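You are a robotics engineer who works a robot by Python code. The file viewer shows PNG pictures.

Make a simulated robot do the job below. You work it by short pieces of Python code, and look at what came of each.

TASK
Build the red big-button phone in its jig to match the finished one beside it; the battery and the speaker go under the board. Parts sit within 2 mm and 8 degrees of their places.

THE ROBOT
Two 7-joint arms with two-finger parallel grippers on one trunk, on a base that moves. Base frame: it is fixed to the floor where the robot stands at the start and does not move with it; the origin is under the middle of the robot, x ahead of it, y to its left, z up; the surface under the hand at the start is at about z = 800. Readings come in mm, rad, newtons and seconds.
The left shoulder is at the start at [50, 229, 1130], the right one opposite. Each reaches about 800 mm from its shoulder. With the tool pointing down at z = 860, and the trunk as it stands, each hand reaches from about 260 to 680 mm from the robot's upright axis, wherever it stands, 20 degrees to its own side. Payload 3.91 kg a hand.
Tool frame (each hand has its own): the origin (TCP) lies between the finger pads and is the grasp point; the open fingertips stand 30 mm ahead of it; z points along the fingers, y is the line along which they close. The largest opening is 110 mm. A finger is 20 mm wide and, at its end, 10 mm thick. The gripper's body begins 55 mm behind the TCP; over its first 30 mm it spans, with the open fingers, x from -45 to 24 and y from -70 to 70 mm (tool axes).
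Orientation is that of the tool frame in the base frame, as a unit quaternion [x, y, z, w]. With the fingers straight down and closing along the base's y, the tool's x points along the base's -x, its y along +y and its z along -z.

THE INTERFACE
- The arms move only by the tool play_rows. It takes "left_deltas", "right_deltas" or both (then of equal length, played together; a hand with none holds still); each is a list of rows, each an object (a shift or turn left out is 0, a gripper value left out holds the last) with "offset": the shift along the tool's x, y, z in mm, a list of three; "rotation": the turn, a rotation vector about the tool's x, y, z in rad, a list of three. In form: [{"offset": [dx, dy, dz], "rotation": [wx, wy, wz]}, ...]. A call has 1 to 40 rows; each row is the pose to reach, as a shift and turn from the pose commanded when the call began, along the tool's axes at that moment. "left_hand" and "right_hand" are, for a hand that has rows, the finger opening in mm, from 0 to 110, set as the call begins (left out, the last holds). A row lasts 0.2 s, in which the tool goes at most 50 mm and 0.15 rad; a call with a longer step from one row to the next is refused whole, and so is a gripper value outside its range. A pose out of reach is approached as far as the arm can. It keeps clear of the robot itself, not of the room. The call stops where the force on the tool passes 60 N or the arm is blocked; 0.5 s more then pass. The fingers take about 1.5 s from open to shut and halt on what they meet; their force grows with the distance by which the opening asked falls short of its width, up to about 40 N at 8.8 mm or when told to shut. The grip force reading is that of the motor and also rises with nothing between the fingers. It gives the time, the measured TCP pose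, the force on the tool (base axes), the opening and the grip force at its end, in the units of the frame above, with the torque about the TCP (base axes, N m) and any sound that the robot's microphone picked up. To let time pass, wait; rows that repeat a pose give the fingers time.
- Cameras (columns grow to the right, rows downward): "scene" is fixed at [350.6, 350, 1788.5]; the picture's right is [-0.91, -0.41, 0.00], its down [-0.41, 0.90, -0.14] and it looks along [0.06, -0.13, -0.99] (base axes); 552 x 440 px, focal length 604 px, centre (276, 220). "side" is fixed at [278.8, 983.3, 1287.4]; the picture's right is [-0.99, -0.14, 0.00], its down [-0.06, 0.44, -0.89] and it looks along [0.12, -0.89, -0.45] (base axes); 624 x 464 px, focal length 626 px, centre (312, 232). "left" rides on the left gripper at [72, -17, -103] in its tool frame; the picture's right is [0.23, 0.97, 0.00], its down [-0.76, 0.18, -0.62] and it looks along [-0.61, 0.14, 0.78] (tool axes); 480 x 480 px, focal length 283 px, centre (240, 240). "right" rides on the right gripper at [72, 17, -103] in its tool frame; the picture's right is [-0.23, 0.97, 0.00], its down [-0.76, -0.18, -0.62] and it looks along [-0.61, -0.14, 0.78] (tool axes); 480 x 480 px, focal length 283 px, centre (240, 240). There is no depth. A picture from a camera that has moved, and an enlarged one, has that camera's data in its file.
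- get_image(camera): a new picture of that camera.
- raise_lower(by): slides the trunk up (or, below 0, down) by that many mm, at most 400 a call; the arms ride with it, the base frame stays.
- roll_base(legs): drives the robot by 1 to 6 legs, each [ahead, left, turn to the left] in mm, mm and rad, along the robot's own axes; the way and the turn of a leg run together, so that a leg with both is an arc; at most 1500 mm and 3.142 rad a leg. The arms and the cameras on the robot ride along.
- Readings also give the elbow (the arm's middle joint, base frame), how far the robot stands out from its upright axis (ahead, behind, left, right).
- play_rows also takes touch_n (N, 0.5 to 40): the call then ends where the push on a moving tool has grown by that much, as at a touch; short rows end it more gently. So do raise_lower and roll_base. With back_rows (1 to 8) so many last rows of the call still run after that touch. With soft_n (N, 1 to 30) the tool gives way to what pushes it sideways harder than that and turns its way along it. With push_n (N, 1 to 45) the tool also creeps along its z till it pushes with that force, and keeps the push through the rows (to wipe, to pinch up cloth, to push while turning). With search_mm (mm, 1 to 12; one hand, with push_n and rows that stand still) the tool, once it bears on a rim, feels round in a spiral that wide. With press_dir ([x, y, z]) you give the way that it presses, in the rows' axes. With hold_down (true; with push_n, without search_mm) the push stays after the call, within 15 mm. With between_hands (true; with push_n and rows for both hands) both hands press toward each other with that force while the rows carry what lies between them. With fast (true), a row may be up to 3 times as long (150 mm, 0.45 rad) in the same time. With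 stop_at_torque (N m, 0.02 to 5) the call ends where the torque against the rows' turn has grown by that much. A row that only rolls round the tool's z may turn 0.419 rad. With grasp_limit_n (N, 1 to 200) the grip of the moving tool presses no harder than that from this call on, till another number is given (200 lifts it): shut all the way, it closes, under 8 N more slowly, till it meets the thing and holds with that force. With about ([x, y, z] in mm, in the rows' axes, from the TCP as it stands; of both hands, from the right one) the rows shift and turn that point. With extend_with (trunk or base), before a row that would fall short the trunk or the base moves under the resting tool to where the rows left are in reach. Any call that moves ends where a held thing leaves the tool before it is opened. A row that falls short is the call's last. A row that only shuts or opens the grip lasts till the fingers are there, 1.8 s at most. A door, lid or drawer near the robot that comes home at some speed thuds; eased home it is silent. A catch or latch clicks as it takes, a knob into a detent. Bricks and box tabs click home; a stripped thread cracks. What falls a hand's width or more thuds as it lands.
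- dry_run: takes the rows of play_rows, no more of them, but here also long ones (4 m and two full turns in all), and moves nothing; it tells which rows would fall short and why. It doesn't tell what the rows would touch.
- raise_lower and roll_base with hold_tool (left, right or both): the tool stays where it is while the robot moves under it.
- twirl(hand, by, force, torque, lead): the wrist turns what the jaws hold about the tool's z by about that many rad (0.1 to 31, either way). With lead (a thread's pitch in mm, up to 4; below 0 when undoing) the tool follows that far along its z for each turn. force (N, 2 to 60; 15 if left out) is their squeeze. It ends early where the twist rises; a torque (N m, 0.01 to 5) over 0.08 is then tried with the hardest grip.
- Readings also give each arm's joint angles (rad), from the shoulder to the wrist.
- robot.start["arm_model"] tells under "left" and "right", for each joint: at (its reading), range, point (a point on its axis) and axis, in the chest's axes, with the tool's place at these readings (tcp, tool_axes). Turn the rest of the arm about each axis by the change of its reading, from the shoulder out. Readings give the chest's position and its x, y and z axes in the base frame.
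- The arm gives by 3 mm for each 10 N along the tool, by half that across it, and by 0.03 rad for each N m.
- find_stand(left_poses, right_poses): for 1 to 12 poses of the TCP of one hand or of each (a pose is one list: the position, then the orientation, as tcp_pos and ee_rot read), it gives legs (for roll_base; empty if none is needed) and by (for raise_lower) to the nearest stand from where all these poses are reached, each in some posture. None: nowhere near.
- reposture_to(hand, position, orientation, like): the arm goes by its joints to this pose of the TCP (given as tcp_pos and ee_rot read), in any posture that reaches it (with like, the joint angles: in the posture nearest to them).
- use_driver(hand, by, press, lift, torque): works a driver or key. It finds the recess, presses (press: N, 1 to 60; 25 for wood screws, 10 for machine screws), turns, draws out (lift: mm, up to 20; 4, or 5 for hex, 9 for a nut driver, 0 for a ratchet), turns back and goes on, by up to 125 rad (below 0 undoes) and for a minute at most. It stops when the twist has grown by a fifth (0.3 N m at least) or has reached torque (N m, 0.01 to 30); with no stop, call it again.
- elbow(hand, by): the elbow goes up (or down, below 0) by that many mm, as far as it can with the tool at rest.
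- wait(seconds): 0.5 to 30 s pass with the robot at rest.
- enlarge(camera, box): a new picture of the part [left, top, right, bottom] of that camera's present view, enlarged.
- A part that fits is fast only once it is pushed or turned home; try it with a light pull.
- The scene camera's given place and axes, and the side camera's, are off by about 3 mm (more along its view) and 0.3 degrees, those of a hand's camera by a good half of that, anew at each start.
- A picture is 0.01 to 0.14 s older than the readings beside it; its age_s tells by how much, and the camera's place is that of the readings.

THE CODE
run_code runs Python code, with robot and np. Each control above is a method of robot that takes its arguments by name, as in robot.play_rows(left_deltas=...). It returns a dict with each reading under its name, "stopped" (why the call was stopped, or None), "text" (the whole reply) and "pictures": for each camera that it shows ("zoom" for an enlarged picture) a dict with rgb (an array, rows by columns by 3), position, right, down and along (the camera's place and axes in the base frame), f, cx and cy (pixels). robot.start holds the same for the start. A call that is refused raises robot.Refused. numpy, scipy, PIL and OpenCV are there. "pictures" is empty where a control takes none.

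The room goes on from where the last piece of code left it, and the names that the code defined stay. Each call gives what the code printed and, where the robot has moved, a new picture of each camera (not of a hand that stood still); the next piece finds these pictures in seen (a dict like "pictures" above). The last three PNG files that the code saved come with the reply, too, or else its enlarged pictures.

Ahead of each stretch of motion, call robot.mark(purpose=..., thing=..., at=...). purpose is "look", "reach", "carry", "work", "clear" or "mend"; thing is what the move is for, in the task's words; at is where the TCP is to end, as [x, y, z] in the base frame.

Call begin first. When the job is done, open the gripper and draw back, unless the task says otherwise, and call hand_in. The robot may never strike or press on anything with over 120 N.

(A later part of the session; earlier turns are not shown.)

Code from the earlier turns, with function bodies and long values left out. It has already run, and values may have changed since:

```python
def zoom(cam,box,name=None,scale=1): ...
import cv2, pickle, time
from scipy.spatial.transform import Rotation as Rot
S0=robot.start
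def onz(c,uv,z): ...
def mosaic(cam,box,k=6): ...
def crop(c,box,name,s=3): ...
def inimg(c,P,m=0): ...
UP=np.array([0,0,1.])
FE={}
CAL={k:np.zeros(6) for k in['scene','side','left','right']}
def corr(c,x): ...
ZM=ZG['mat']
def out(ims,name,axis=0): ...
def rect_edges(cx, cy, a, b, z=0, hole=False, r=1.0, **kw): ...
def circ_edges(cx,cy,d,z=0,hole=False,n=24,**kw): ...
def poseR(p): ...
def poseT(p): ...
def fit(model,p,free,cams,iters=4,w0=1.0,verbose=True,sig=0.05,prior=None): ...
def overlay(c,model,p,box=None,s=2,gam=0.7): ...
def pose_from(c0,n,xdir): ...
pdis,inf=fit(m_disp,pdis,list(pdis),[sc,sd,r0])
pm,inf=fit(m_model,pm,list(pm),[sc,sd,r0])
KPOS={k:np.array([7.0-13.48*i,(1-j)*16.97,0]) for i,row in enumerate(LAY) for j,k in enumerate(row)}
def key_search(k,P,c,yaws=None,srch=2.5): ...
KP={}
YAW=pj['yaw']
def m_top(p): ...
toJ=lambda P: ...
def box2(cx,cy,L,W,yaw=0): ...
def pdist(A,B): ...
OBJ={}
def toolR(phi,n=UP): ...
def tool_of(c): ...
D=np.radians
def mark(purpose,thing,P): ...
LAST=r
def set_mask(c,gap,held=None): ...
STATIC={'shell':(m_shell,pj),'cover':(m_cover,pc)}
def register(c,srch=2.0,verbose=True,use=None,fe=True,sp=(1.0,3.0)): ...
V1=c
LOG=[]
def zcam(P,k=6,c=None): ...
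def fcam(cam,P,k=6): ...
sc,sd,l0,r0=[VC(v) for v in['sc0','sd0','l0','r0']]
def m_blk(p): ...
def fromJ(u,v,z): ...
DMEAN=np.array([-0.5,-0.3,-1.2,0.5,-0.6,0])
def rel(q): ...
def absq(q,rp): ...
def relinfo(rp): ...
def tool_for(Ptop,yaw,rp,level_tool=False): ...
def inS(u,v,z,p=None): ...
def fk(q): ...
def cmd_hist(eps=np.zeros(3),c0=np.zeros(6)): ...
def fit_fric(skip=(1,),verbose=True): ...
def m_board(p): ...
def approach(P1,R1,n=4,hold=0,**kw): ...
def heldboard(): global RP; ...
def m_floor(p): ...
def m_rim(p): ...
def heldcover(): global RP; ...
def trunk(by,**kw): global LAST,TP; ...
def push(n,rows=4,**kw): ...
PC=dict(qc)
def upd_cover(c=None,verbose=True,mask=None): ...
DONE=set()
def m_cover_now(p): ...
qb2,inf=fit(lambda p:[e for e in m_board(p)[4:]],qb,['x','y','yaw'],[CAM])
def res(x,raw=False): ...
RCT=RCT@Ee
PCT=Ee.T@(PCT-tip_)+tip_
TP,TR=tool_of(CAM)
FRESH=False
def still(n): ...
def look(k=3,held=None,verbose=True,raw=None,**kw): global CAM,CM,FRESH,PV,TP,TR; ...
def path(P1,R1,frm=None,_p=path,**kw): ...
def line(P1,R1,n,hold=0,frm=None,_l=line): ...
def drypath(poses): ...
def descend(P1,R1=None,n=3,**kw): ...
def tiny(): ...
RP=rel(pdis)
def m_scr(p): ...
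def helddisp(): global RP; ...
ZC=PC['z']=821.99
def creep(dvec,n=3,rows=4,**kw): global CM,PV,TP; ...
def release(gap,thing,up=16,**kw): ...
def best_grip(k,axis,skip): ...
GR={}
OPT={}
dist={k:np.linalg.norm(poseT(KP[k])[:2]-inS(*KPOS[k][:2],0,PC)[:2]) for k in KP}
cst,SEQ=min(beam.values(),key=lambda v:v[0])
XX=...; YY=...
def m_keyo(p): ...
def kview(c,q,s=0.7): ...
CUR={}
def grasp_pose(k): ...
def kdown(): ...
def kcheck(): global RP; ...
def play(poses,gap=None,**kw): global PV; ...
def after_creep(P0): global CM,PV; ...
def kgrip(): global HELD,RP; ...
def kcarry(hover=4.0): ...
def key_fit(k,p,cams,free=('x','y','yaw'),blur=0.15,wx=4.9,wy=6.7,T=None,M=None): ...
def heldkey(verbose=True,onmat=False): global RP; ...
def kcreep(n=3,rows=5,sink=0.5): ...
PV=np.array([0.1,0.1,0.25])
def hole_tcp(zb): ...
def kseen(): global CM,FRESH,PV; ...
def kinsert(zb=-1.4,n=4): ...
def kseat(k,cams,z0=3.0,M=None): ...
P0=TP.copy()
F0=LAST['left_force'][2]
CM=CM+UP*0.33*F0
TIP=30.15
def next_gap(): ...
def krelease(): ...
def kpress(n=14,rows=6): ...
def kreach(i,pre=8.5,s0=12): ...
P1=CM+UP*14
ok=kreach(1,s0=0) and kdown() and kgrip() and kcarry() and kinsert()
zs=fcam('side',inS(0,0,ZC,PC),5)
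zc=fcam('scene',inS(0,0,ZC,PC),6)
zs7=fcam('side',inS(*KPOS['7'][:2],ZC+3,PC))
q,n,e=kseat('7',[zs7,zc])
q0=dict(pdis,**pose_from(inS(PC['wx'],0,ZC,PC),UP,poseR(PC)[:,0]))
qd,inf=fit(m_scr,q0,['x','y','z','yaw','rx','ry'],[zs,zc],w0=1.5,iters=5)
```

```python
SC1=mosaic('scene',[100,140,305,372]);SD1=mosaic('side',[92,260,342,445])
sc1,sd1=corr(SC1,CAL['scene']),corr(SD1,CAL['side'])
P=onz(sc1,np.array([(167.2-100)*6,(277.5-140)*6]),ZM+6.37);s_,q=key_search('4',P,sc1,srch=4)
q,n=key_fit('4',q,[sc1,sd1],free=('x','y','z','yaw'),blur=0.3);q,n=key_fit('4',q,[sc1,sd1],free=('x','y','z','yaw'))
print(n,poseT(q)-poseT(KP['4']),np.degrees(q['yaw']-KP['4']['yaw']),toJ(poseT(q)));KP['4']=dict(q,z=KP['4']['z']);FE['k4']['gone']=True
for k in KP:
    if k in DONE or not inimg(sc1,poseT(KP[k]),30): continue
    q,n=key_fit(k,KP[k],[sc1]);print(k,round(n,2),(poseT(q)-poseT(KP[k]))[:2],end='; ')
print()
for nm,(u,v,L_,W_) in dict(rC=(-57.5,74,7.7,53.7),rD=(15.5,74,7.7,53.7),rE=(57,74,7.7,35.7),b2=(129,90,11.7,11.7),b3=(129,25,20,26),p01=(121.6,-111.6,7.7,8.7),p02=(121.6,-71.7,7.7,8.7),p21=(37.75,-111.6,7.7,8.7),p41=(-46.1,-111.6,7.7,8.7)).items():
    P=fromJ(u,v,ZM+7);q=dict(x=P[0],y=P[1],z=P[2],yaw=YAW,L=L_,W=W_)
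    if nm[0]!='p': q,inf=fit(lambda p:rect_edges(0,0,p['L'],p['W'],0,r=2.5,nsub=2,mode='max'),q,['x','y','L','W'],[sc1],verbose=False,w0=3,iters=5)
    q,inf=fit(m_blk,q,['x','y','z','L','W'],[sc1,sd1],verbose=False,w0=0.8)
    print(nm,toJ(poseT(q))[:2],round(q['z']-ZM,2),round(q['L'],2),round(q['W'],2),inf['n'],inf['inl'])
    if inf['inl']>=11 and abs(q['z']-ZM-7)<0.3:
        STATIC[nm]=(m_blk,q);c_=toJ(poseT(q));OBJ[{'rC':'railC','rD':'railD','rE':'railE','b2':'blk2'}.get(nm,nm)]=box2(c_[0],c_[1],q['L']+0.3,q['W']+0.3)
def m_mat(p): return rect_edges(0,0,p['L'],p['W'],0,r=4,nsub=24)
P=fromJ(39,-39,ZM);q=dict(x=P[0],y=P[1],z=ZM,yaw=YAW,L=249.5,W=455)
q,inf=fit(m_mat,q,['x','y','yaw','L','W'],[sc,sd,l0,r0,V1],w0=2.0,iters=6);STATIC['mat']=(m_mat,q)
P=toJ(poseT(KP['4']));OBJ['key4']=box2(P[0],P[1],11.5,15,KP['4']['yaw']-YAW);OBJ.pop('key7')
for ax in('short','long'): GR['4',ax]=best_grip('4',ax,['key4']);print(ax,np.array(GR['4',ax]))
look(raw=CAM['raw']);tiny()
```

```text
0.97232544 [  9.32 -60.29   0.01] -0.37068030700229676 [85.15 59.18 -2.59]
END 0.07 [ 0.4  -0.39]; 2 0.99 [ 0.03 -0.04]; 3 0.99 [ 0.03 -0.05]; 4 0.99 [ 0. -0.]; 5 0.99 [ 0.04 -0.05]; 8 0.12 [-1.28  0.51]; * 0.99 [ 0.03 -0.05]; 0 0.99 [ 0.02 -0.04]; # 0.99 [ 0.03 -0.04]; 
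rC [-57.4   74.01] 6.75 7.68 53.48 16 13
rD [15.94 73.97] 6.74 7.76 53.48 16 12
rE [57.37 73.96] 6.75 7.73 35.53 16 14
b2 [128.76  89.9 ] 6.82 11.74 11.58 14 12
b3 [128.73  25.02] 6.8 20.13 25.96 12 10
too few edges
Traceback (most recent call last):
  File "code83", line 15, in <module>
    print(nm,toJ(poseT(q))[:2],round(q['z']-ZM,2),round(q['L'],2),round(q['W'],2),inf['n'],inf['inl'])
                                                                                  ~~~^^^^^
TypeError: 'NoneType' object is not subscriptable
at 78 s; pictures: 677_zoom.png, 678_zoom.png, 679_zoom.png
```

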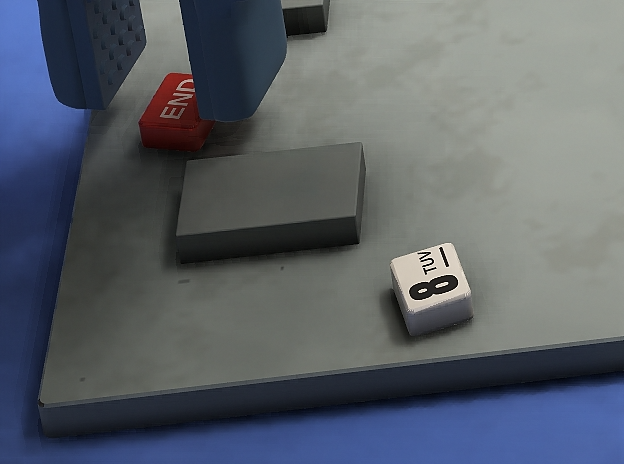

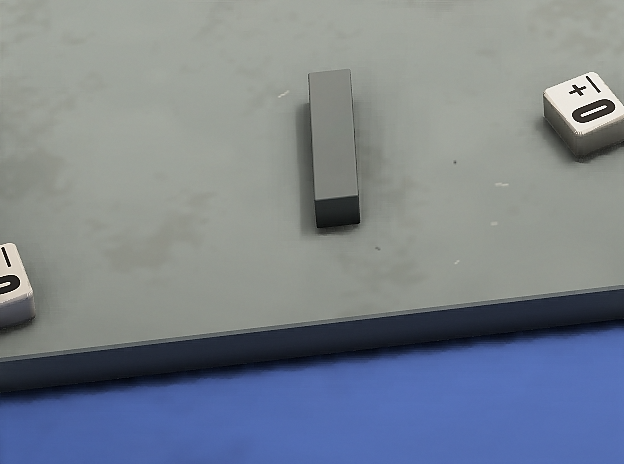

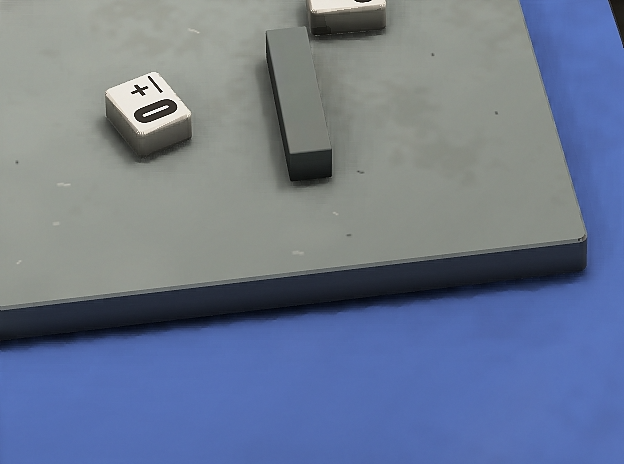

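```python
for nm,(u,v) in dict(p01=(121.6,-111.6),p02=(121.6,-71.7),p21=(37.75,-111.6),p41=(-46.1,-111.6)).items():
    P=fromJ(u,v,ZM+7);STATIC[nm]=(m_top,dict(x=P[0],y=P[1],z=P[2],yaw=YAW,L=7.69,W=8.68))
def m_mat(p): return rect_edges(0,0,p['L'],p['W'],0,r=4,nsub=24)
P=fromJ(39,-39,ZM);q=dict(x=P[0],y=P[1],z=ZM,yaw=YAW,L=249.5,W=455)
q,inf=fit(m_mat,q,['x','y','yaw','L','W'],[sc,sd,l0,r0,V1],w0=2.0,iters=6);STATIC['mat']=(m_mat,q)
P=toJ(poseT(KP['4']));OBJ['key4']=box2(P[0],P[1],11.5,15,KP['4']['yaw']-YAW);OBJ.pop('key7')
for ax in('short','long'): GR['4',ax]=best_grip('4',ax,['key4']);print(ax,np.array(GR['4',ax]))
look(raw=CAM['raw'])
for nm in set(CAM['EN']): 
    e=CAM['e2'][CAM['EN']==nm];print(nm,len(e),np.median(abs(e)).round(3))
out([overlay(sc1,m_top,STATIC[n][1],s=2)[:170,:170] for n in('p01','p02','p21','p41')],'a.png',1)
```

```text
{'x': 510.53, 'y': 276.61, 'z': 809.62, 'yaw': 17.46, 'L': 251.19, 'W': 455.16} n 265 inl 208 med 0.023 [(63, 57), (85, 76), (47, 31), (22, 9), (48, 35)]
short [2.54 0.   6.   0.   3.51 3.  ]
long [2.54 0.   6.   0.   9.   3.  ]
  look pts 2/3 edges 20/22 sd 0.14 off cmd [ 0.38  1.01 -1.21] rot [-0.06  0.12 -0.29] POOR [-2.75  0.58  0.67 -2.23 -1.12 -0.58]
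rB 4 0.017
mat 13 0.011
bk 5 0.039
at 78 s; pictures: a.png
```

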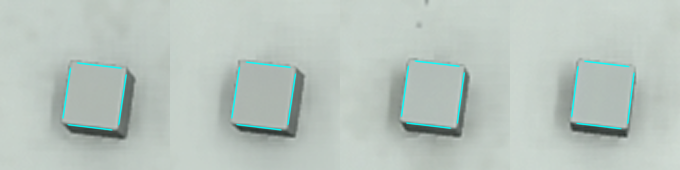

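```python
def look(k=3,held=None,verbose=True,raw=None,**kw):
    global CAM,TP,TR,CM,PV,FRESH
    if raw is None: time.sleep(1.0);raw=mosaic('left',[0,0,480,300],k)
    c=set_mask(corr(raw,CAL['left']+DMEAN),LAST['left_finger_gap'],held)
    c1=register(c,srch=4.5,verbose=False,**kw);c1=set_mask(c1,LAST['left_finger_gap'],held)
    c2=register(c1,srch=1.0,verbose=False,**kw);c2['raw']=raw;d=c1['d']+c2['d']
    npt=sum(e<0.1 for _,e in c2['PO']);ne=int((abs(c2['e2'])<0.08).sum())
    p,R=tool_of(c2);drot=np.degrees(Rot.from_matrix(R@TR.T).as_rotvec())
    good=(2*npt+ne>=16) and abs(d[3:]).max()<9 and c2['sd'].max()<0.3
    CAM=c2;CAM['good']=good
    if verbose or not good: print(f'  look {npt}/{len(c2["PO"])} {ne}/{len(c2["e2"])} sd {c2["sd"].max():.2f} off cmd {p-CM} rot {drot}','' if good else f'POOR {d}')
    if good:
        TP,TR=p,R
        if FRESH: K=PV/(PV+0.25);CM=CM+K*(TP-CM);PV=PV*(1-K)
        FRESH=False
    else:
        CAM['C']=TP+TR@PCT;CAM['R']=RCT@TR.T
    return CAM
def kthere(k):
    best=0
    for cam in('side','scene'):
        z=fcam(cam,poseT(KP[k]));q,n=key_fit(k,KP[k],[z],blur=0.3,wx=4.4,wy=6.2)
        if n>0.8 and np.linalg.norm(poseT(q)-poseT(KP[k]))<0.5: return True
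    print('key',k,'not confirmed by the fixed cameras');return False
def kpre():
    k=CUR['k'];zl=zcam(poseT(KP[k]),6);R=TR.T@poseR(KP[k]);yt=R[1,0]*XX+R[1,1]*YY
    q,n=key_fit(k,KP[k],[zl],blur=0.3,wx=4.4,wy=6.2,M=yt>-(CUR['w']/2-2.5));d=np.linalg.norm(poseT(q)-poseT(KP[k]))
    if n<0.8 or d>0.7: print('key not as expected',n,d);out(kview(zl,q),'a.png');return False
    return True
def kcheck():
    global RP
    look();k=CUR['k'];zl=zcam(poseT(KP[k]),6);R=TR.T@poseR(KP[k]);yt=R[1,0]*XX+R[1,1]*YY;M=yt>-(CUR['w']/2-2.0)
    q,n=key_fit(k,KP[k],[zl],blur=0.3,wx=4.4,wy=6.2,M=M);q,n=key_fit(k,q,[zl],wx=4.4,wy=6.2,M=M)
    RP=rel(q);print('  key',k,'ncc %.2f'%n,'moved',(poseT(q)-poseT(KP[k]))[:2],relinfo(RP),'depth %.2f'%(30-RP[0][2]))
    CUR['ims']=[kview(zl,q)];out(CUR['ims'],'a.png',1)
    return CAM['good'] and 1.3<30-RP[0][2]<3.05 and abs(RP[0][1])<2.2 and n>0.8
look(raw=CAM['raw'])
ok=kpre() and kdown() and kgrip() and kcarry() and kinsert()
print(ok)
```

```text
look 2/3 20/22 sd 0.14 off cmd [ 0.38  1.01 -1.21] rot [-0.06  0.12 -0.29] 
> 3 rows t=78.6 F=[-0.1, 0.5, 0.0] gap=17.2 grip=0.1 q7=-1.464  
  look 2/3 19/20 sd 0.15 off cmd [ 0.43 -0.68 -0.07] rot [ 0.04 -0.08  0.03] 
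  key END ncc 0.97 moved [ 0.01 -0.05] in tool [ 0.64 -0.4  27.93] tilt [-0.03 -0.04] yaw 89.84 depth 2.07
> 2 rows t=79.6 F=[0.2, 0.3, -0.5] gap=10.7 grip=18.0 q7=-1.459  
  key END ncc 0.96 in tool [ 0.97 -0.   27.82] tilt [0.02 0.03] yaw 90.09
> 10 rows t=82.2 F=[-0.9, -0.5, 0.1] gap=10.7 grip=18.9 q7=-0.468  
  look 12/14 39/58 sd 0.02 off cmd [ 1.5  -0.79 -0.27] rot [0.06 0.2  0.18] 
cover [0.34 0.36] 0.03 75 72
  key END ncc 0.93 in tool [ 0.99  0.   27.82] tilt [0.02 0.03] yaw 90.21 | off hole [ 1.13 -1.2   3.74] yaw -0.03 tips 7.80
> 4 rows t=83.2 F=[0.0, 0.1, 0.1] gap=10.7 grip=18.4 q7=-0.468  
  key END ncc 0.94 in tool [ 0.99  0.   27.82] tilt [0.02 0.03] yaw 90.21 | off hole [-0.03  0.6  -0.9 ] yaw 0.05 tips 3.17
True
at 83 s; pictures: scene, left, side, a.png
```

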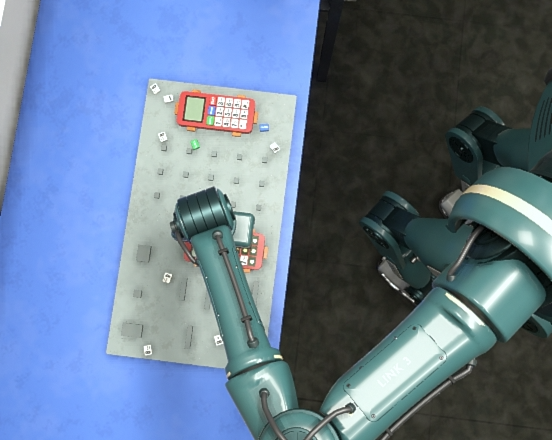

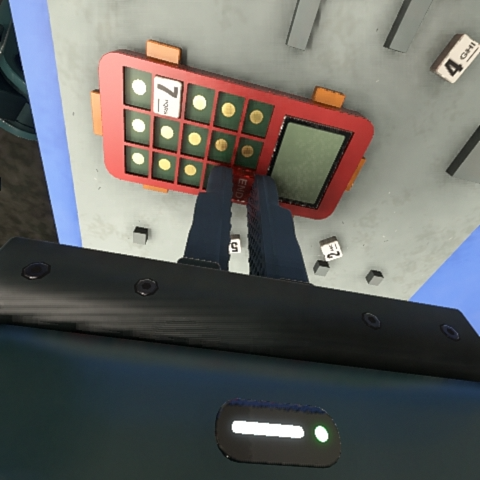

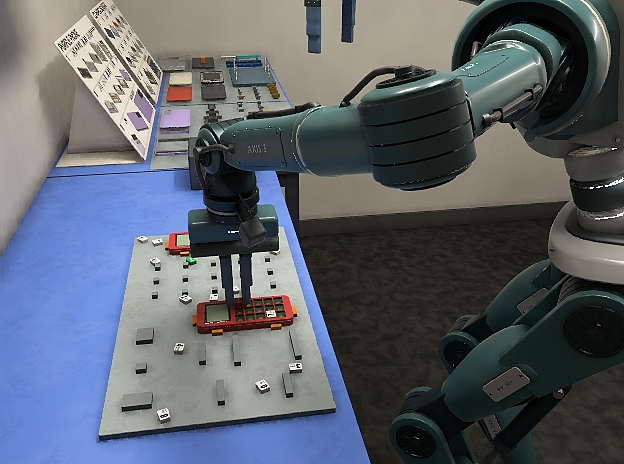

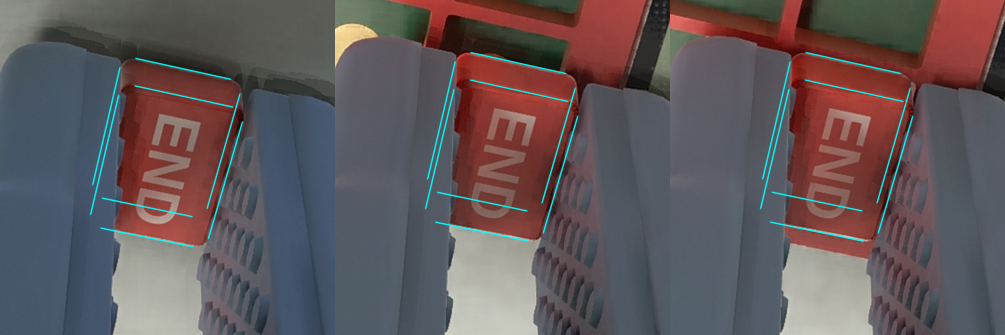

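```python
ok=krelease() and kpress()
print(ok)
zs=fcam('side',inS(*KPOS['END'][:2],ZC+3,PC));crop(zs,[182,160,442,300],'a.png',2)
```

```text
> 5 rows t=84.8 F=[-0.2, 0.3, -0.4] gap=17.3 grip=0.0 q7=-0.503  
> 6 rows t=86.2 F=[-1.5, 0.9, 14.7] gap=17.9 grip=1.1 q7=-0.504  ['heard: snap, snap']
  pressed END: tips 2.11
True
at 86 s; pictures: scene, left, side, a.png
```

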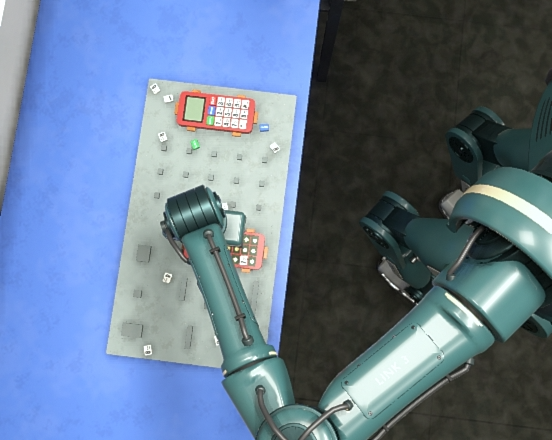

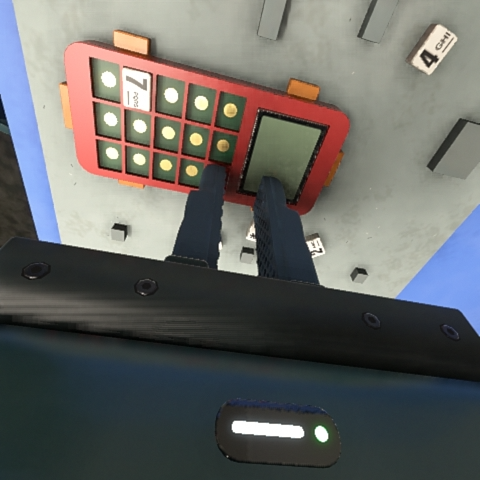

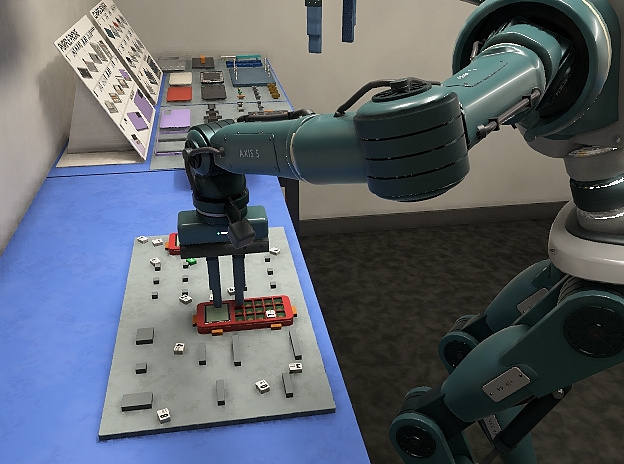

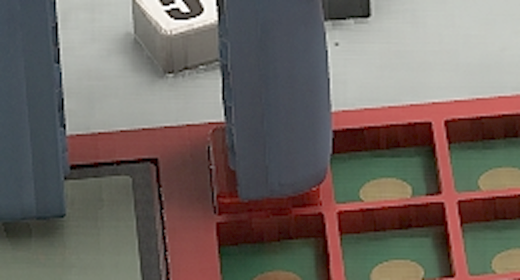

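```python
import os,glob
fs=sorted(glob.glob('*.png'),key=os.path.getmtime);print(len(fs));print([f for f in fs if 'zoom' not in f][-45:])
for e in LOG:
    h=[l for l in e['r']['text'].split('\n') if 'heard' in l]
    if h: print(e['r']['clock'],h,[k for k in e['r'] if k not in S0])
tiny()
```

```text
3
['b.png', 'c.png', 'a.png']
39.7 ['heard: snap'] ['left_mean force', 'right_mean force', "left joints allow a turn about the tool's z of", 'heard']
48.5 ['heard: snap'] ['left_mean force', 'right_mean force', "left joints allow a turn about the tool's z of", 'heard']
60.0 ['heard: snap'] ['left_mean force', 'right_mean force', "left joints allow a turn about the tool's z of", 'heard']
74.9 ['heard: snap'] ['left_mean force', 'right_mean force', "left joints allow a turn about the tool's z of", 'heard']
75.7 ['heard: pop'] ["left joints allow a turn about the tool's z of", 'heard']
86.2 ['heard: snap, snap'] ['left_mean force', 'right_mean force', "left joints allow a turn about the tool's z of", 'heard']
at 86 s; pictures: a.png
```

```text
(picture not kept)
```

```python
P1=CM+UP*22;mark('clear','key END',P1);play(line(P1,TR,3))
look();upd_cover()
def survey(keys=None,hand=True):
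    zs=fcam('side',inS(-10,0,ZC,PC),6);zc=fcam('scene',inS(0,0,ZC,PC),6);res={}
    for k in (keys or DONE):
        cams=[zs]+([zcam(inS(*KPOS[k][:2],ZC+2.4,PC),6)] if hand else [zc])
        q,n,e=kseat(k,cams,z0=2.4);res[k]=e;print('  ',k,'ncc %.2f'%n,e,'yaw %.1f'%np.degrees(q['yaw']-PC['yaw']))
    return zs
zs=survey()
q,inf=fit(m_cover_now,PC,['x','y','z','yaw','rx','ry'],[zs,CAM])
qd,inf=fit(m_scr,dict(qd),['x','y','z','yaw','rx','ry'],[zs],w0=1.0,iters=4,verbose=False);print('display',poseR(PC).T@(poseT(qd)-poseT(PC)))
out(zs['img'][100:400],'a.png')
```

```text
> 3 rows t=87.3 F=[0.4, 0.3, 0.5] gap=17.7 grip=0.0 q7=-0.497  
  look 11/11 41/65 sd 0.02 off cmd [-0.69 -2.07 -2.16] rot [ 0.02  0.07 -0.  ] 
cover [0.33 0.25] 0.04 74 70
   7 ncc 0.98 [-0.03 -0.    2.44] yaw 0.5
   END ncc 0.72 [-0.06 -0.    2.45] yaw 0.3
{'x': 461.43, 'y': 301.5, 'z': 822.04, 'yaw': 17.52, 'L': 125.38, 'W': 57.45, 'wx': 35.97, 'wL': 34.67, 'wW': 44.66, 'k0': 7.03, 'pu': 13.48, 'pv': 16.97, 'hL': 12.13, 'hW': 15.6, 'rx': 0.02, 'ry': 0.0} n 156 inl 137 med 0.015 [(82, 67), (74, 70)]
display [36.07 -1.8  -1.25]
at 87 s; pictures: scene, left, side, a.png
```

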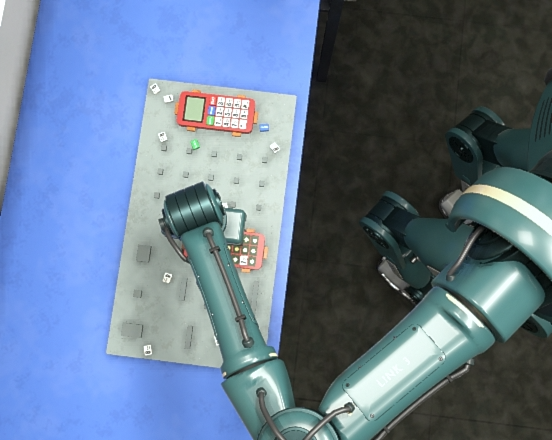

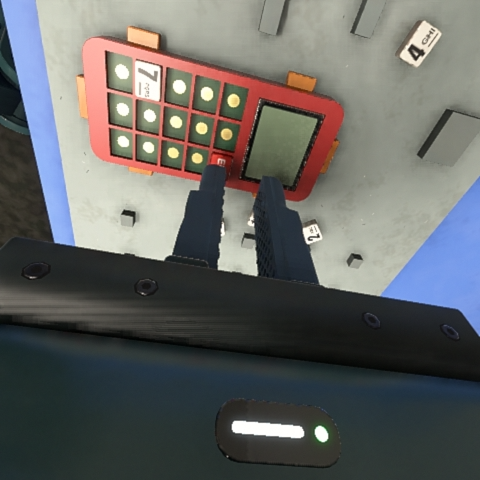

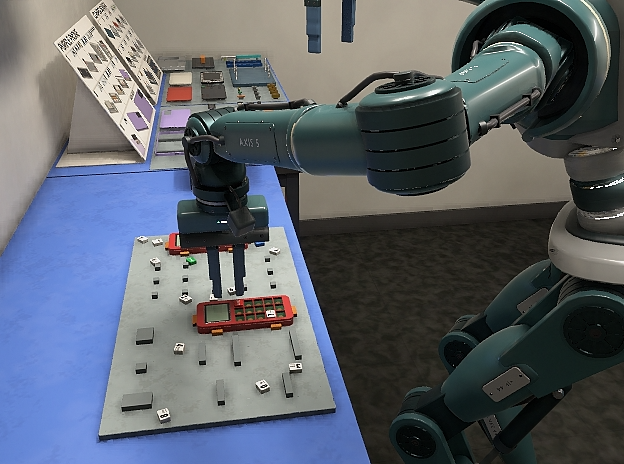

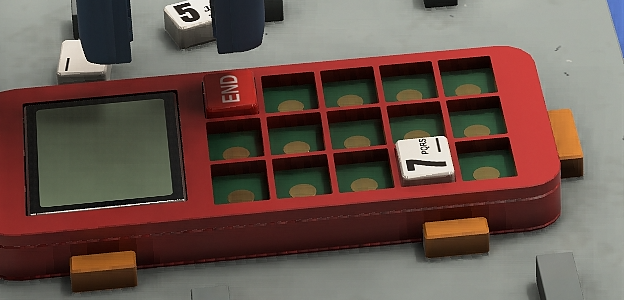

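```python
qd,inf=fit(m_scr,q0,['x','y','z','yaw'],[zs,CAM],w0=1.0,iters=4,verbose=False);print('display',poseR(PC).T@(poseT(qd)-poseT(PC)),inf['inl'])
def m_pads(p): return sum([circ_edges(v[0],v[1],p['pd'],0,n=8,mode='max') for k,v in KPOS.items() if k not in DONE],[])
q,inf=fit(m_pads,qb2,['x','y','z','yaw'],[CAM],verbose=False);print('board',poseR(PC).T@(poseT(q)-poseT(PC)),inf['inl'])
def after_creep(P0):
    global CM,PV
    F=max(0,LAST['left_force'][2]);CM=np.array([CM[0],CM[1],TP[2]-0.42*F]);PV=PV+np.array([0.1,0.1,2.5])
def kfit_in():
    if kinsert(): return True
    for t in range(3):
        e=CUR['e']
        if abs(e[:2]).max()>2 or CUR['ncc']<0.8: return False
        P1=hole_tcp(-1.6)-0.35*(poseR(PC)@np.array([e[0],e[1],0]))
        play([(CM+(P1-CM)*f,TR) for f in(0.5,1)])
        if kseen(): return True
    return False
def do_key(i,**kw):
    k=SEQ[i][0];print('=== key',k)
    for name,f in(('there',lambda:kthere(k)),('reach',lambda:kreach(i,**kw)),('pre',kpre),('down',kdown),('grip',kgrip),('carry',kcarry),('insert',kfit_in),('release',krelease),('press',kpress)):
        if not f(): print('STOP at',name);return False
    return True
do_key(2,s0=0)
```

```text
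display [36.03  0.   -0.06] 36
board [ 0.02  0.01 -3.93] 102
=== key 0
> 8 rows t=89.1 F=[0.1, 0.5, -0.5] gap=17.7 grip=0.1 q7=-0.644  
  look 6/6 43/47 sd 0.04 off cmd [0.53 1.98 0.43] rot [-0.11  0.   -0.26] 
> 3 rows t=90.2 F=[0.0, -0.4, 0.0] gap=17.7 grip=0.0 q7=-0.623  
  look 2/4 34/37 sd 0.04 off cmd [ 0.96 -0.01 -0.75] rot [ 0.06  0.06 -0.07] 
  key 0 ncc 0.98 moved [ 0.11 -0.03] in tool [ 0.53 -0.63 27.25] tilt [-0.   -0.08] yaw 89.96 depth 2.75
> 2 rows t=91.3 F=[-0.8, -0.6, 0.3] gap=10.6 grip=15.6 q7=-0.621  
  key 0 ncc 0.95 in tool [ 0.51 -0.04 27.36] tilt [-0.08 -0.07] yaw 90.32
> 9 rows t=93.6 F=[-0.2, 0.7, 0.1] gap=10.6 grip=15.6 q7=-0.358  
  look 12/12 32/38 sd 0.04 off cmd [-0.27 -0.44  0.78] rot [ 0.17 -0.12  0.41] 
cover [0.3  0.25] 0.06 50 47
  key 0 ncc 0.93 in tool [ 0.53 -0.03 27.36] tilt [-0.08 -0.07] yaw 90.33 | off hole [-0.27 -0.26  4.78] yaw 0.07 tips 8.40
> 4 rows t=94.5 F=[0.5, 0.0, 0.7] gap=10.6 grip=16.2 q7=-0.347  
  key 0 ncc 0.93 in tool [ 0.53 -0.02 27.36] tilt [-0.08 -0.07] yaw 90.32 | off hole [-0.88 -0.59 -0.63] yaw 0.10 tips 2.98
> 5 rows t=96.1 F=[0.4, 0.3, 0.7] gap=17.5 grip=0.0 q7=-0.408  
STOP at release
at 96 s; pictures: scene, left, side, a.png
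```

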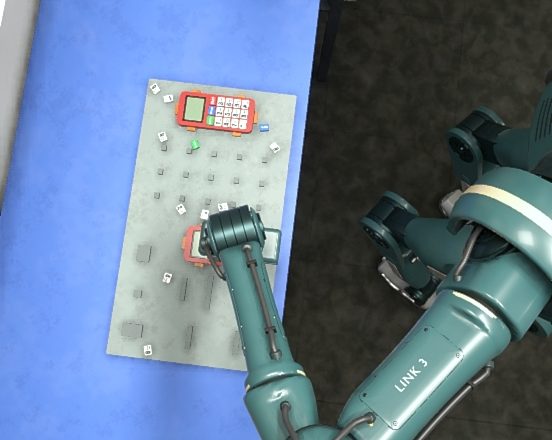

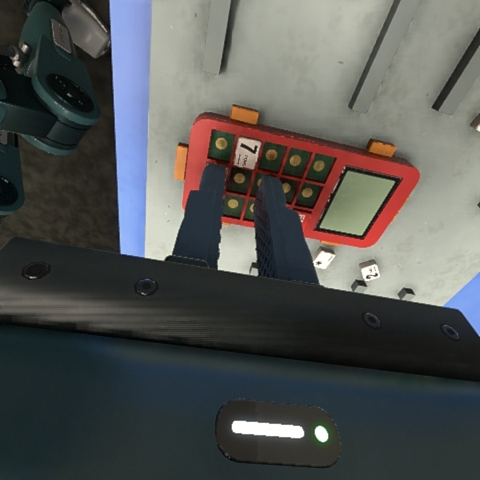

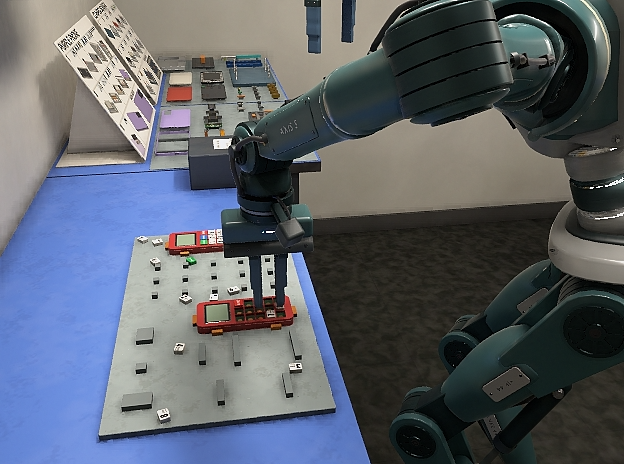

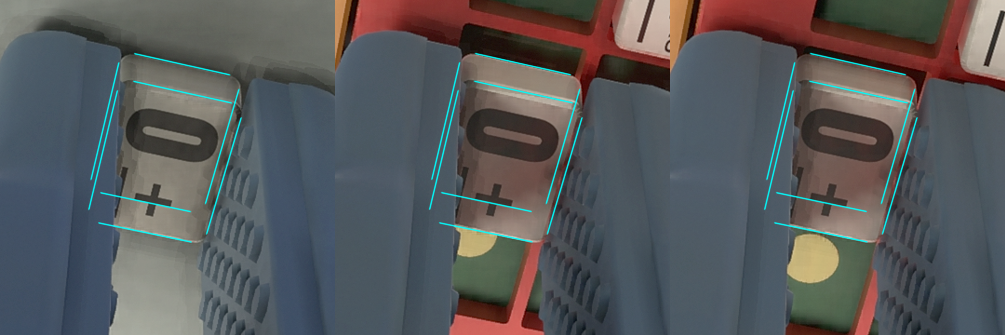

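```python
print(TP-CM,TP[2]-TIP-ZC,CAM['good'],CAM['sd']);upd_cover()
zs=fcam('side',inS(*KPOS['0'][:2],ZC+3,PC));crop(zs,[202,150,422,300],'a.png',3)
q,n,e=kseat('0',[zs],z0=3.6);print(n,e)
zl=zcam(inS(*KPOS['0'][:2],ZC+3,PC),6);crop(zl,[0,0,480,480],'b.png',1)
```

```text
[0.21 0.46 1.39] 8.392433685319133 True [0.02 0.02 0.03]
cover [0.29 0.24] 0.06 45 41
0.4605769 [ 0.74 -0.65  2.89]
at 96 s; pictures: a.png, b.png
```

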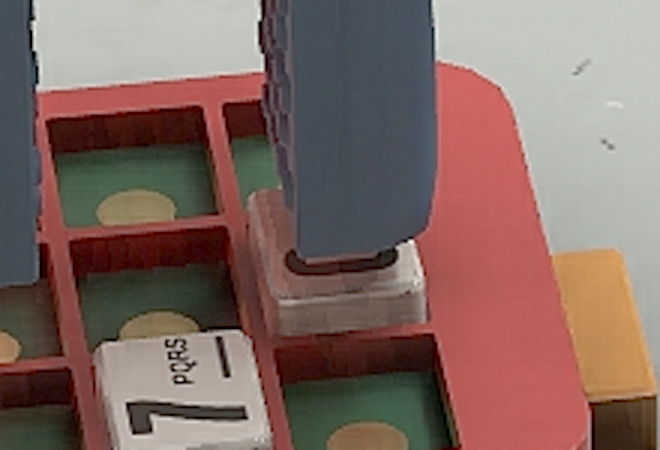

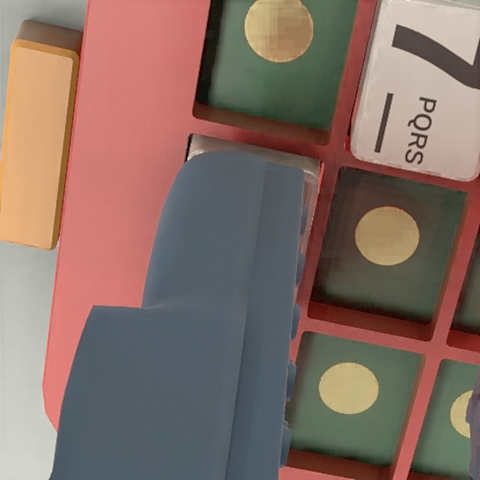

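```python
_krel=krelease
def krelease():
    _krel();return CAM['good'] and 4.0<TP[2]-TIP-ZC<9.5
kpress() and do_key(3)
```

```text
> 6 rows t=97.5 F=[-1.1, 1.6, 15.5] gap=17.5 grip=0.4 q7=-0.403  ['heard: snap, pop']
  pressed 0: tips 2.07
=== key 9
> 13 rows t=100.6 F=[-0.2, -0.4, -0.4] gap=17.5 grip=0.0 q7=-0.063  
  look 6/6 0/0 sd 0.17 off cmd [1.51 1.61 1.92] rot [-0.11  0.14  0.14] POOR [-1.41 -0.29 -0.02 -1.5   0.85 -0.7 ]
STOP at reach
at 101 s; pictures: scene, left, side, 839_zoom.png, 840_zoom.png, 841_zoom.png
```

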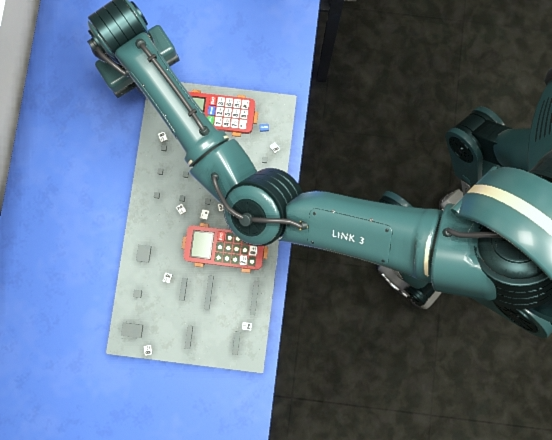

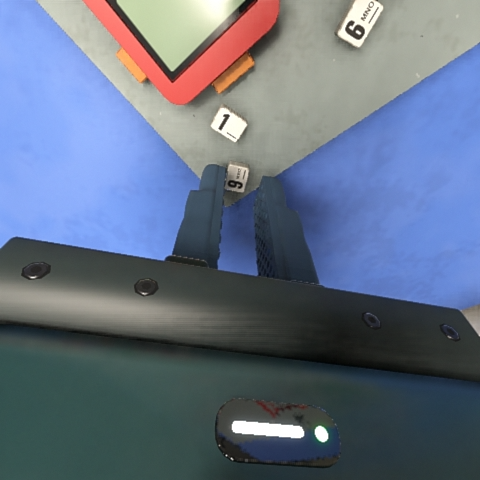

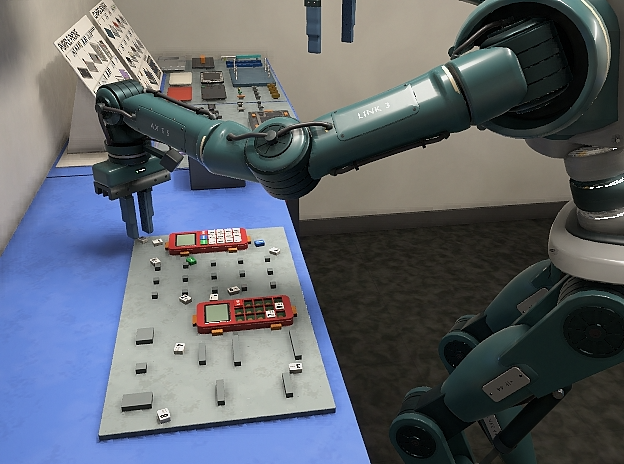

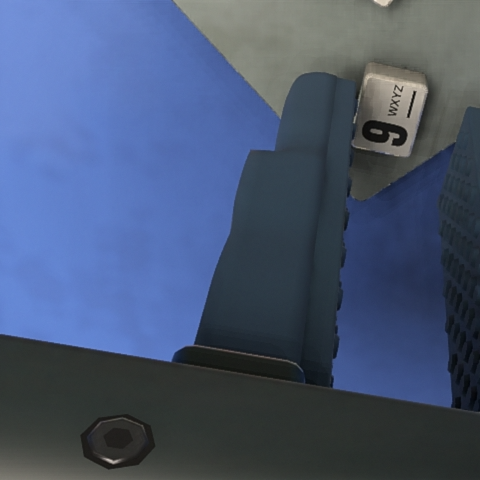

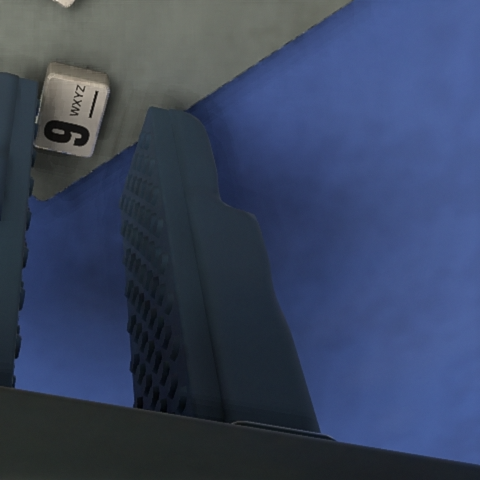

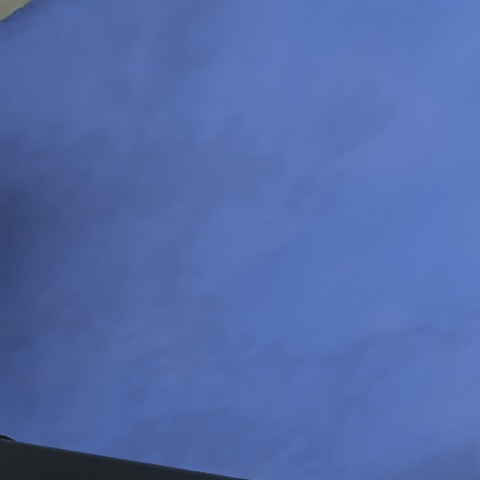

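```python
def m_mat(p):
    E=[]
    for A,B,m,kw in rect_edges(0,0,p['L'],p['W'],0,r=4):
        n=int(np.linalg.norm(B-A)/14)
        E+=[(A+(B-A)*i/n,A+(B-A)*(i+1)/n,m,dict(nsub=1)) for i in range(n)]
    return E
STATIC['mat']=(m_mat,STATIC['mat'][1])
q,inf=fit(m_scr,dict(pdis,**pose_from(inS(35.97,0,pm['z']-0.05,pm),UP,poseR(pm)[:,0])),['x','y','z','yaw'],[sc,sd,r0],verbose=False);STATIC['mscr']=(m_scr,q)
def survey(keys=None,show=True):
    zs=fcam('side',inS(0,0,ZC,PC),5.5);zc=fcam('scene',inS(0,0,ZC,PC),6);res={}
    q,inf=fit(m_cover_now,PC,['x','y','z','yaw'],[zs,zc],verbose=False);PC.update(x=q['x'],y=q['y'],yaw=q['yaw']);print('cover z',round(q['z']-ZC,2),toJ(poseT(PC))[:2],inf['inl'])
    qd,inf=fit(m_scr,dict(pdis,**pose_from(inS(PC['wx'],0,ZC,PC),UP,poseR(PC)[:,0])),['x','y','z','yaw'],[zs,zc],verbose=False);print('display',poseR(PC).T@(poseT(qd)-poseT(PC))-[PC['wx'],0,0],'yaw %.2f'%np.degrees(qd['yaw']-PC['yaw']),inf['inl'])
    if len(DONE)<13:
        q,inf=fit(m_pads,dict(qb2,x=PC['x'],y=PC['y'],z=ZC-4,yaw=PC['yaw'],rx=0,ry=0),['x','y','z','yaw'],[zs,zc],verbose=False);print('board',poseR(PC).T@(poseT(q)-poseT(PC)),'yaw %.2f'%np.degrees(q['yaw']-PC['yaw']),inf['inl'])
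    for k in (keys or [k for k in KPOS if k in DONE]):
        q,n,e=kseat(k,[zs,zc],z0=2.4);res[k]=e;print('  ',k,'ncc %.2f'%n,e,'yaw %.1f'%np.degrees(q['yaw']-PC['yaw']))
    if show: out([zs['img'][110:370,36:588],zc['img'][90:350]],'a.png',1)
    return res
survey()
look(raw=CAM['raw']);
```

```text
cover z -0.0 [0.36 0.12] 139
display [ 0.33  0.07 -0.22] yaw 0.13 40
board [ 0.28  0.17 -4.14] yaw -0.17 135
   END ncc 0.98 [0.15 0.13 2.3 ] yaw 0.2
   7 ncc 0.98 [0.25 0.23 2.3 ] yaw 0.3
   0 ncc 0.99 [0.21 0.26 2.3 ] yaw 0.6
  look 6/6 16/16 sd 0.09 off cmd [1.51 1.59 1.91] rot [-0.09  0.12  0.15]
at 101 s; pictures: a.png
```

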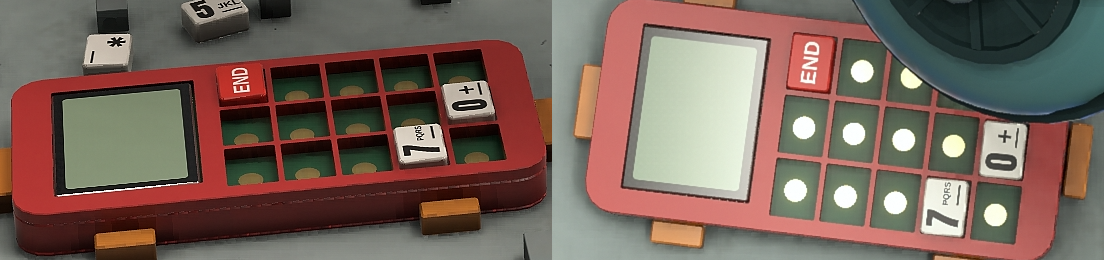

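```python
GR['*','short']=best_grip('*','short',['key*']);print(np.array(GR['*','short']))
yj=np.degrees(KP['4']['yaw']-YAW);OPT['4']=[('short',-72.5+yj,-72.5),('short',107.5+yj-360,107.5)]
rem=[k for k in KP if k not in DONE and k!='9'];dist['4']=100
far_=set(['#','*','8','4','6']);beam={(frozenset(),107.5):(0,[])}
for step in range(len(rem)):
    nb={}
    for (S,ph),(cst,seq) in beam.items():
        for k in rem:
            if k in S or (k in('MENU','2','CALL','1','3') and not far_<=S): continue
            if step==len(rem)-1 and k not in('MENU','2'): continue
            for ax,pk,pp in OPT[k]:
                base=dist[k]/40+2;c=cst+max(base,abs(pk-ph)/7.7)+max(base,abs(pk-pp)/7.7)+0.01*abs(pk-ph)+0.05*abs(GR[k,ax][1])
                key=(S|{k},pp)
                if key not in nb or c<nb[key][0]: nb[key]=(c,seq+[(k,ax,round(float(pk),1),pp)])
    beam=nb
cst,sq=min(beam.values(),key=lambda v:v[0]);SEQ=SEQ[:4]+sq;print(SEQ[3:])
def kpress(n=12,rows=6):
    k=CUR['k'];mark('work','key '+k,CM-UP*3.6);P0=TP.copy()
    r=play(still(rows),push_n=n)
    look(verbose=False);after_creep(P0);upd_cover(verbose=False);h=TP[2]-TIP-ZC
    print(f'  pressed {k}: tips {h:.2f}');return 'snap' in r['text'] and h<2.6
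def finish(frm):
    st=(('pre',kpre),('down',kdown),('grip',kgrip),('carry',kcarry),('insert',kfit_in),('release',krelease),('press',kpress))
    for name,f in st[[s[0] for s in st].index(frm):]:
        if not f(): print('STOP at',name);return False
    return True
finish('pre')
```

```text
[2.45 0.   5.   0.   2.81 2.5 ]
[('9', 'short', np.float64(-32.8), 107.5), ('4', 'short', 96.0, -72.5), ('8', 'short', -56.8, -72.5), ('*', 'short', -79.4, 107.5), ('#', 'long', 62.6, 17.5), ('6', 'short', -44.3, 107.5), ('1', 'short', 37.3, -72.5), ('2', 'short', -33.0, 107.5), ('CALL', 'long', 45.1, 17.5), ('5', 'short', 35.6, 107.5), ('3', 'long', 105.8, 17.5), ('MENU', 'short', 28.5, -72.5)]
> 3 rows t=101.4 F=[-0.3, -0.1, 0.0] gap=17.5 grip=0.1 q7=-0.061  
  look 6/6 15/15 sd 0.08 off cmd [ 0.45 -0.23 -0.1 ] rot [-0.03 -0.02  0.01] 
  key 9 ncc 0.98 moved [0.01 0.  ] in tool [ 0.49  0.04 27.9 ] tilt [ 0.02 -0.16] yaw -89.89 depth 2.10
> 2 rows t=102.4 F=[-0.6, -0.2, -0.5] gap=11.1 grip=7.1 q7=-0.061  
  key 9 ncc 0.97 in tool [ 0.4   0.03 27.79] tilt [ 0.02 -0.12] yaw -90.03
> 23 rows t=107.4 F=[0.3, -0.5, -0.9] gap=11.0 grip=6.7 q7=2.649  
  look 6/9 29/46 sd 0.03 off cmd [-0.4   1.02 -1.88] rot [-0.4   0.29  0.17] 
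cover [0.39 0.24] -0.02 35 30
  key 9 ncc 0.94 in tool [ 0.43  0.05 27.79] tilt [ 0.02 -0.12] yaw -90.11 | off hole [-0.28  0.74  2.12] yaw 0.37 tips 6.16
> 4 rows t=108.4 F=[-0.5, -0.6, 0.4] gap=11.0 grip=6.7 q7=2.651  
  key 9 ncc 0.94 in tool [ 0.43  0.05 27.79] tilt [ 0.02 -0.12] yaw -90.08 | off hole [-0.57 -0.18 -0.04] yaw 0.07 tips 3.99
> 2 rows t=108.9 F=[0.1, 0.4, 0.5] gap=11.0 grip=6.4 q7=2.651  
  key 9 ncc 0.94 in tool [ 0.43  0.05 27.79] tilt [ 0.02 -0.12] yaw -90.07 | off hole [-0.33 -0.17 -0.78] yaw 0.02 tips 3.25
> 5 rows t=110.8 F=[-0.8, 0.0, 0.4] gap=17.2 grip=0.0 q7=2.676  
> 6 rows t=112.2 F=[-1.2, 0.6, 12.2] gap=16.5 grip=0.1 q7=2.672  ['heard: snap, snap']
  pressed 9: tips 2.21
at 112 s; pictures: scene, left, side, a.png
```

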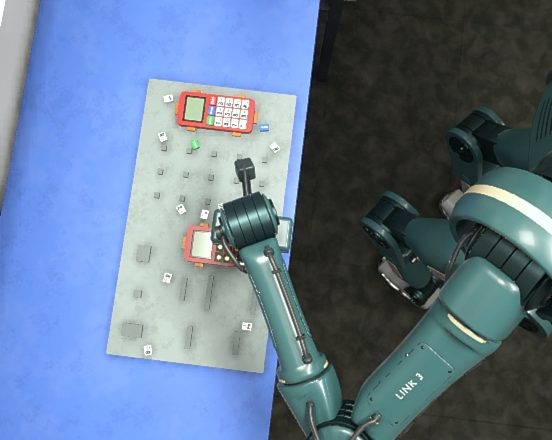

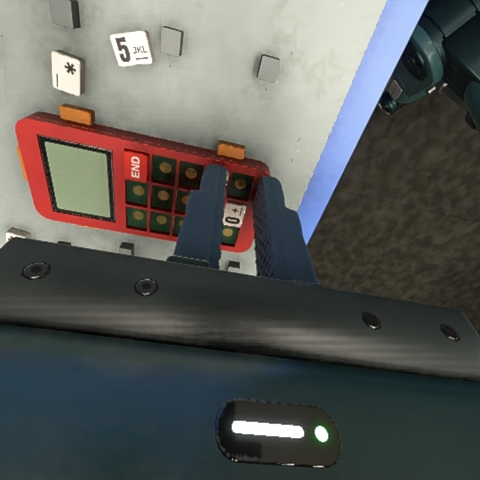

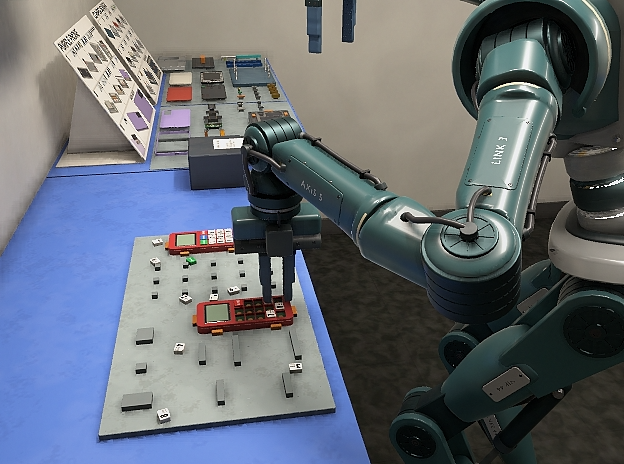

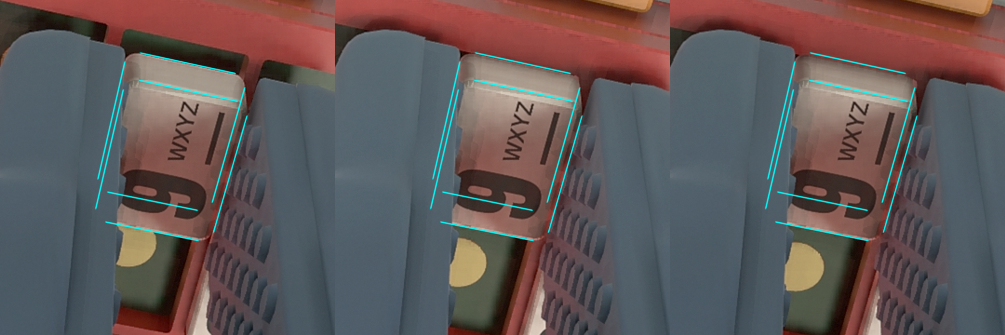

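```python
def kinsert(zb=-2.2,n=4):
    descend(hole_tcp(zb),n=n);return kseen()
def kfit_in():
    if kinsert(): return True
    for t in range(3):
        e=CUR['e']
        if abs(e[:2]).max()>2 or CUR['ncc']<0.8: return False
        P1=hole_tcp(-2.4)-0.35*(poseR(PC)@np.array([e[0],e[1],0]))
        play([(CM+(P1-CM)*f,TR) for f in(0.5,1)])
        if kseen(): return True
    return False
_kcarry=kcarry
def kcarry(): return _kcarry(hover=5.0)
def do_key(i,**kw):
    k=SEQ[i][0];print('=== key',k)
    if not kthere(k): return False
    if not kreach(i,**kw): print('STOP at reach');tiny();return False
    return finish('pre')
do_key(4)
```

```text
=== key 4
> 9 rows t=114.4 F=[-0.9, 0.2, 0.2] gap=17.1 grip=0.0 q7=2.049  
  look 3/4 30/37 sd 0.02 off cmd [ 0.42 -1.83 -0.12] rot [-0.06  0.21 -0.03] 
> 3 rows t=115.5 F=[0.1, -0.1, 0.2] gap=17.1 grip=0.1 q7=2.042  
  look 4/4 28/32 sd 0.02 off cmd [ 0.41 -0.3  -0.24] rot [-0.04 -0.    0.01] 
  key 4 ncc 0.98 moved [-0.03  0.06] in tool [-0.44  0.3  27.76] tilt [0.08 0.21] yaw 89.98 depth 2.24
> 2 rows t=116.2 F=[-0.4, 0.5, -1.1] gap=10.7 grip=17.3 q7=2.042  
  key 4 ncc 0.94 in tool [-0.53 -0.01 27.66] tilt [-0.01  0.18] yaw 90.50
> 26 rows t=121.9 F=[-0.3, -0.1, -1.1] gap=10.6 grip=17.4 q7=-0.586  
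  look 12/12 32/51 sd 0.02 off cmd [-0.53  1.42 -1.02] rot [-0.04 -0.31 -0.03] 
cover [0.32 0.11] 0.18 23 20
  key 4 ncc 0.91 in tool [-0.54  0.03 27.66] tilt [-0.01  0.18] yaw 90.44 | off hole [0.1  1.38 3.99] yaw -0.54 tips 7.89
> 4 rows t=122.7 F=[0.0, 0.0, -0.1] gap=10.6 grip=16.8 q7=-0.579  
  key 4 ncc 0.91 in tool [-0.54  0.03 27.66] tilt [-0.01  0.18] yaw 90.47 | off hole [ 0.2   0.03 -1.29] yaw -0.55 tips 2.62
> 5 rows t=124.3 F=[-0.2, -0.1, -0.2] gap=17.9 grip=0.1 q7=-0.593  
> 6 rows t=125.7 F=[-0.1, -0.2, 14.0] gap=18.0 grip=0.1 q7=-0.599  ['heard: snap']
  pressed 4: tips 2.18
at 126 s; pictures: scene, left, side, a.png
```

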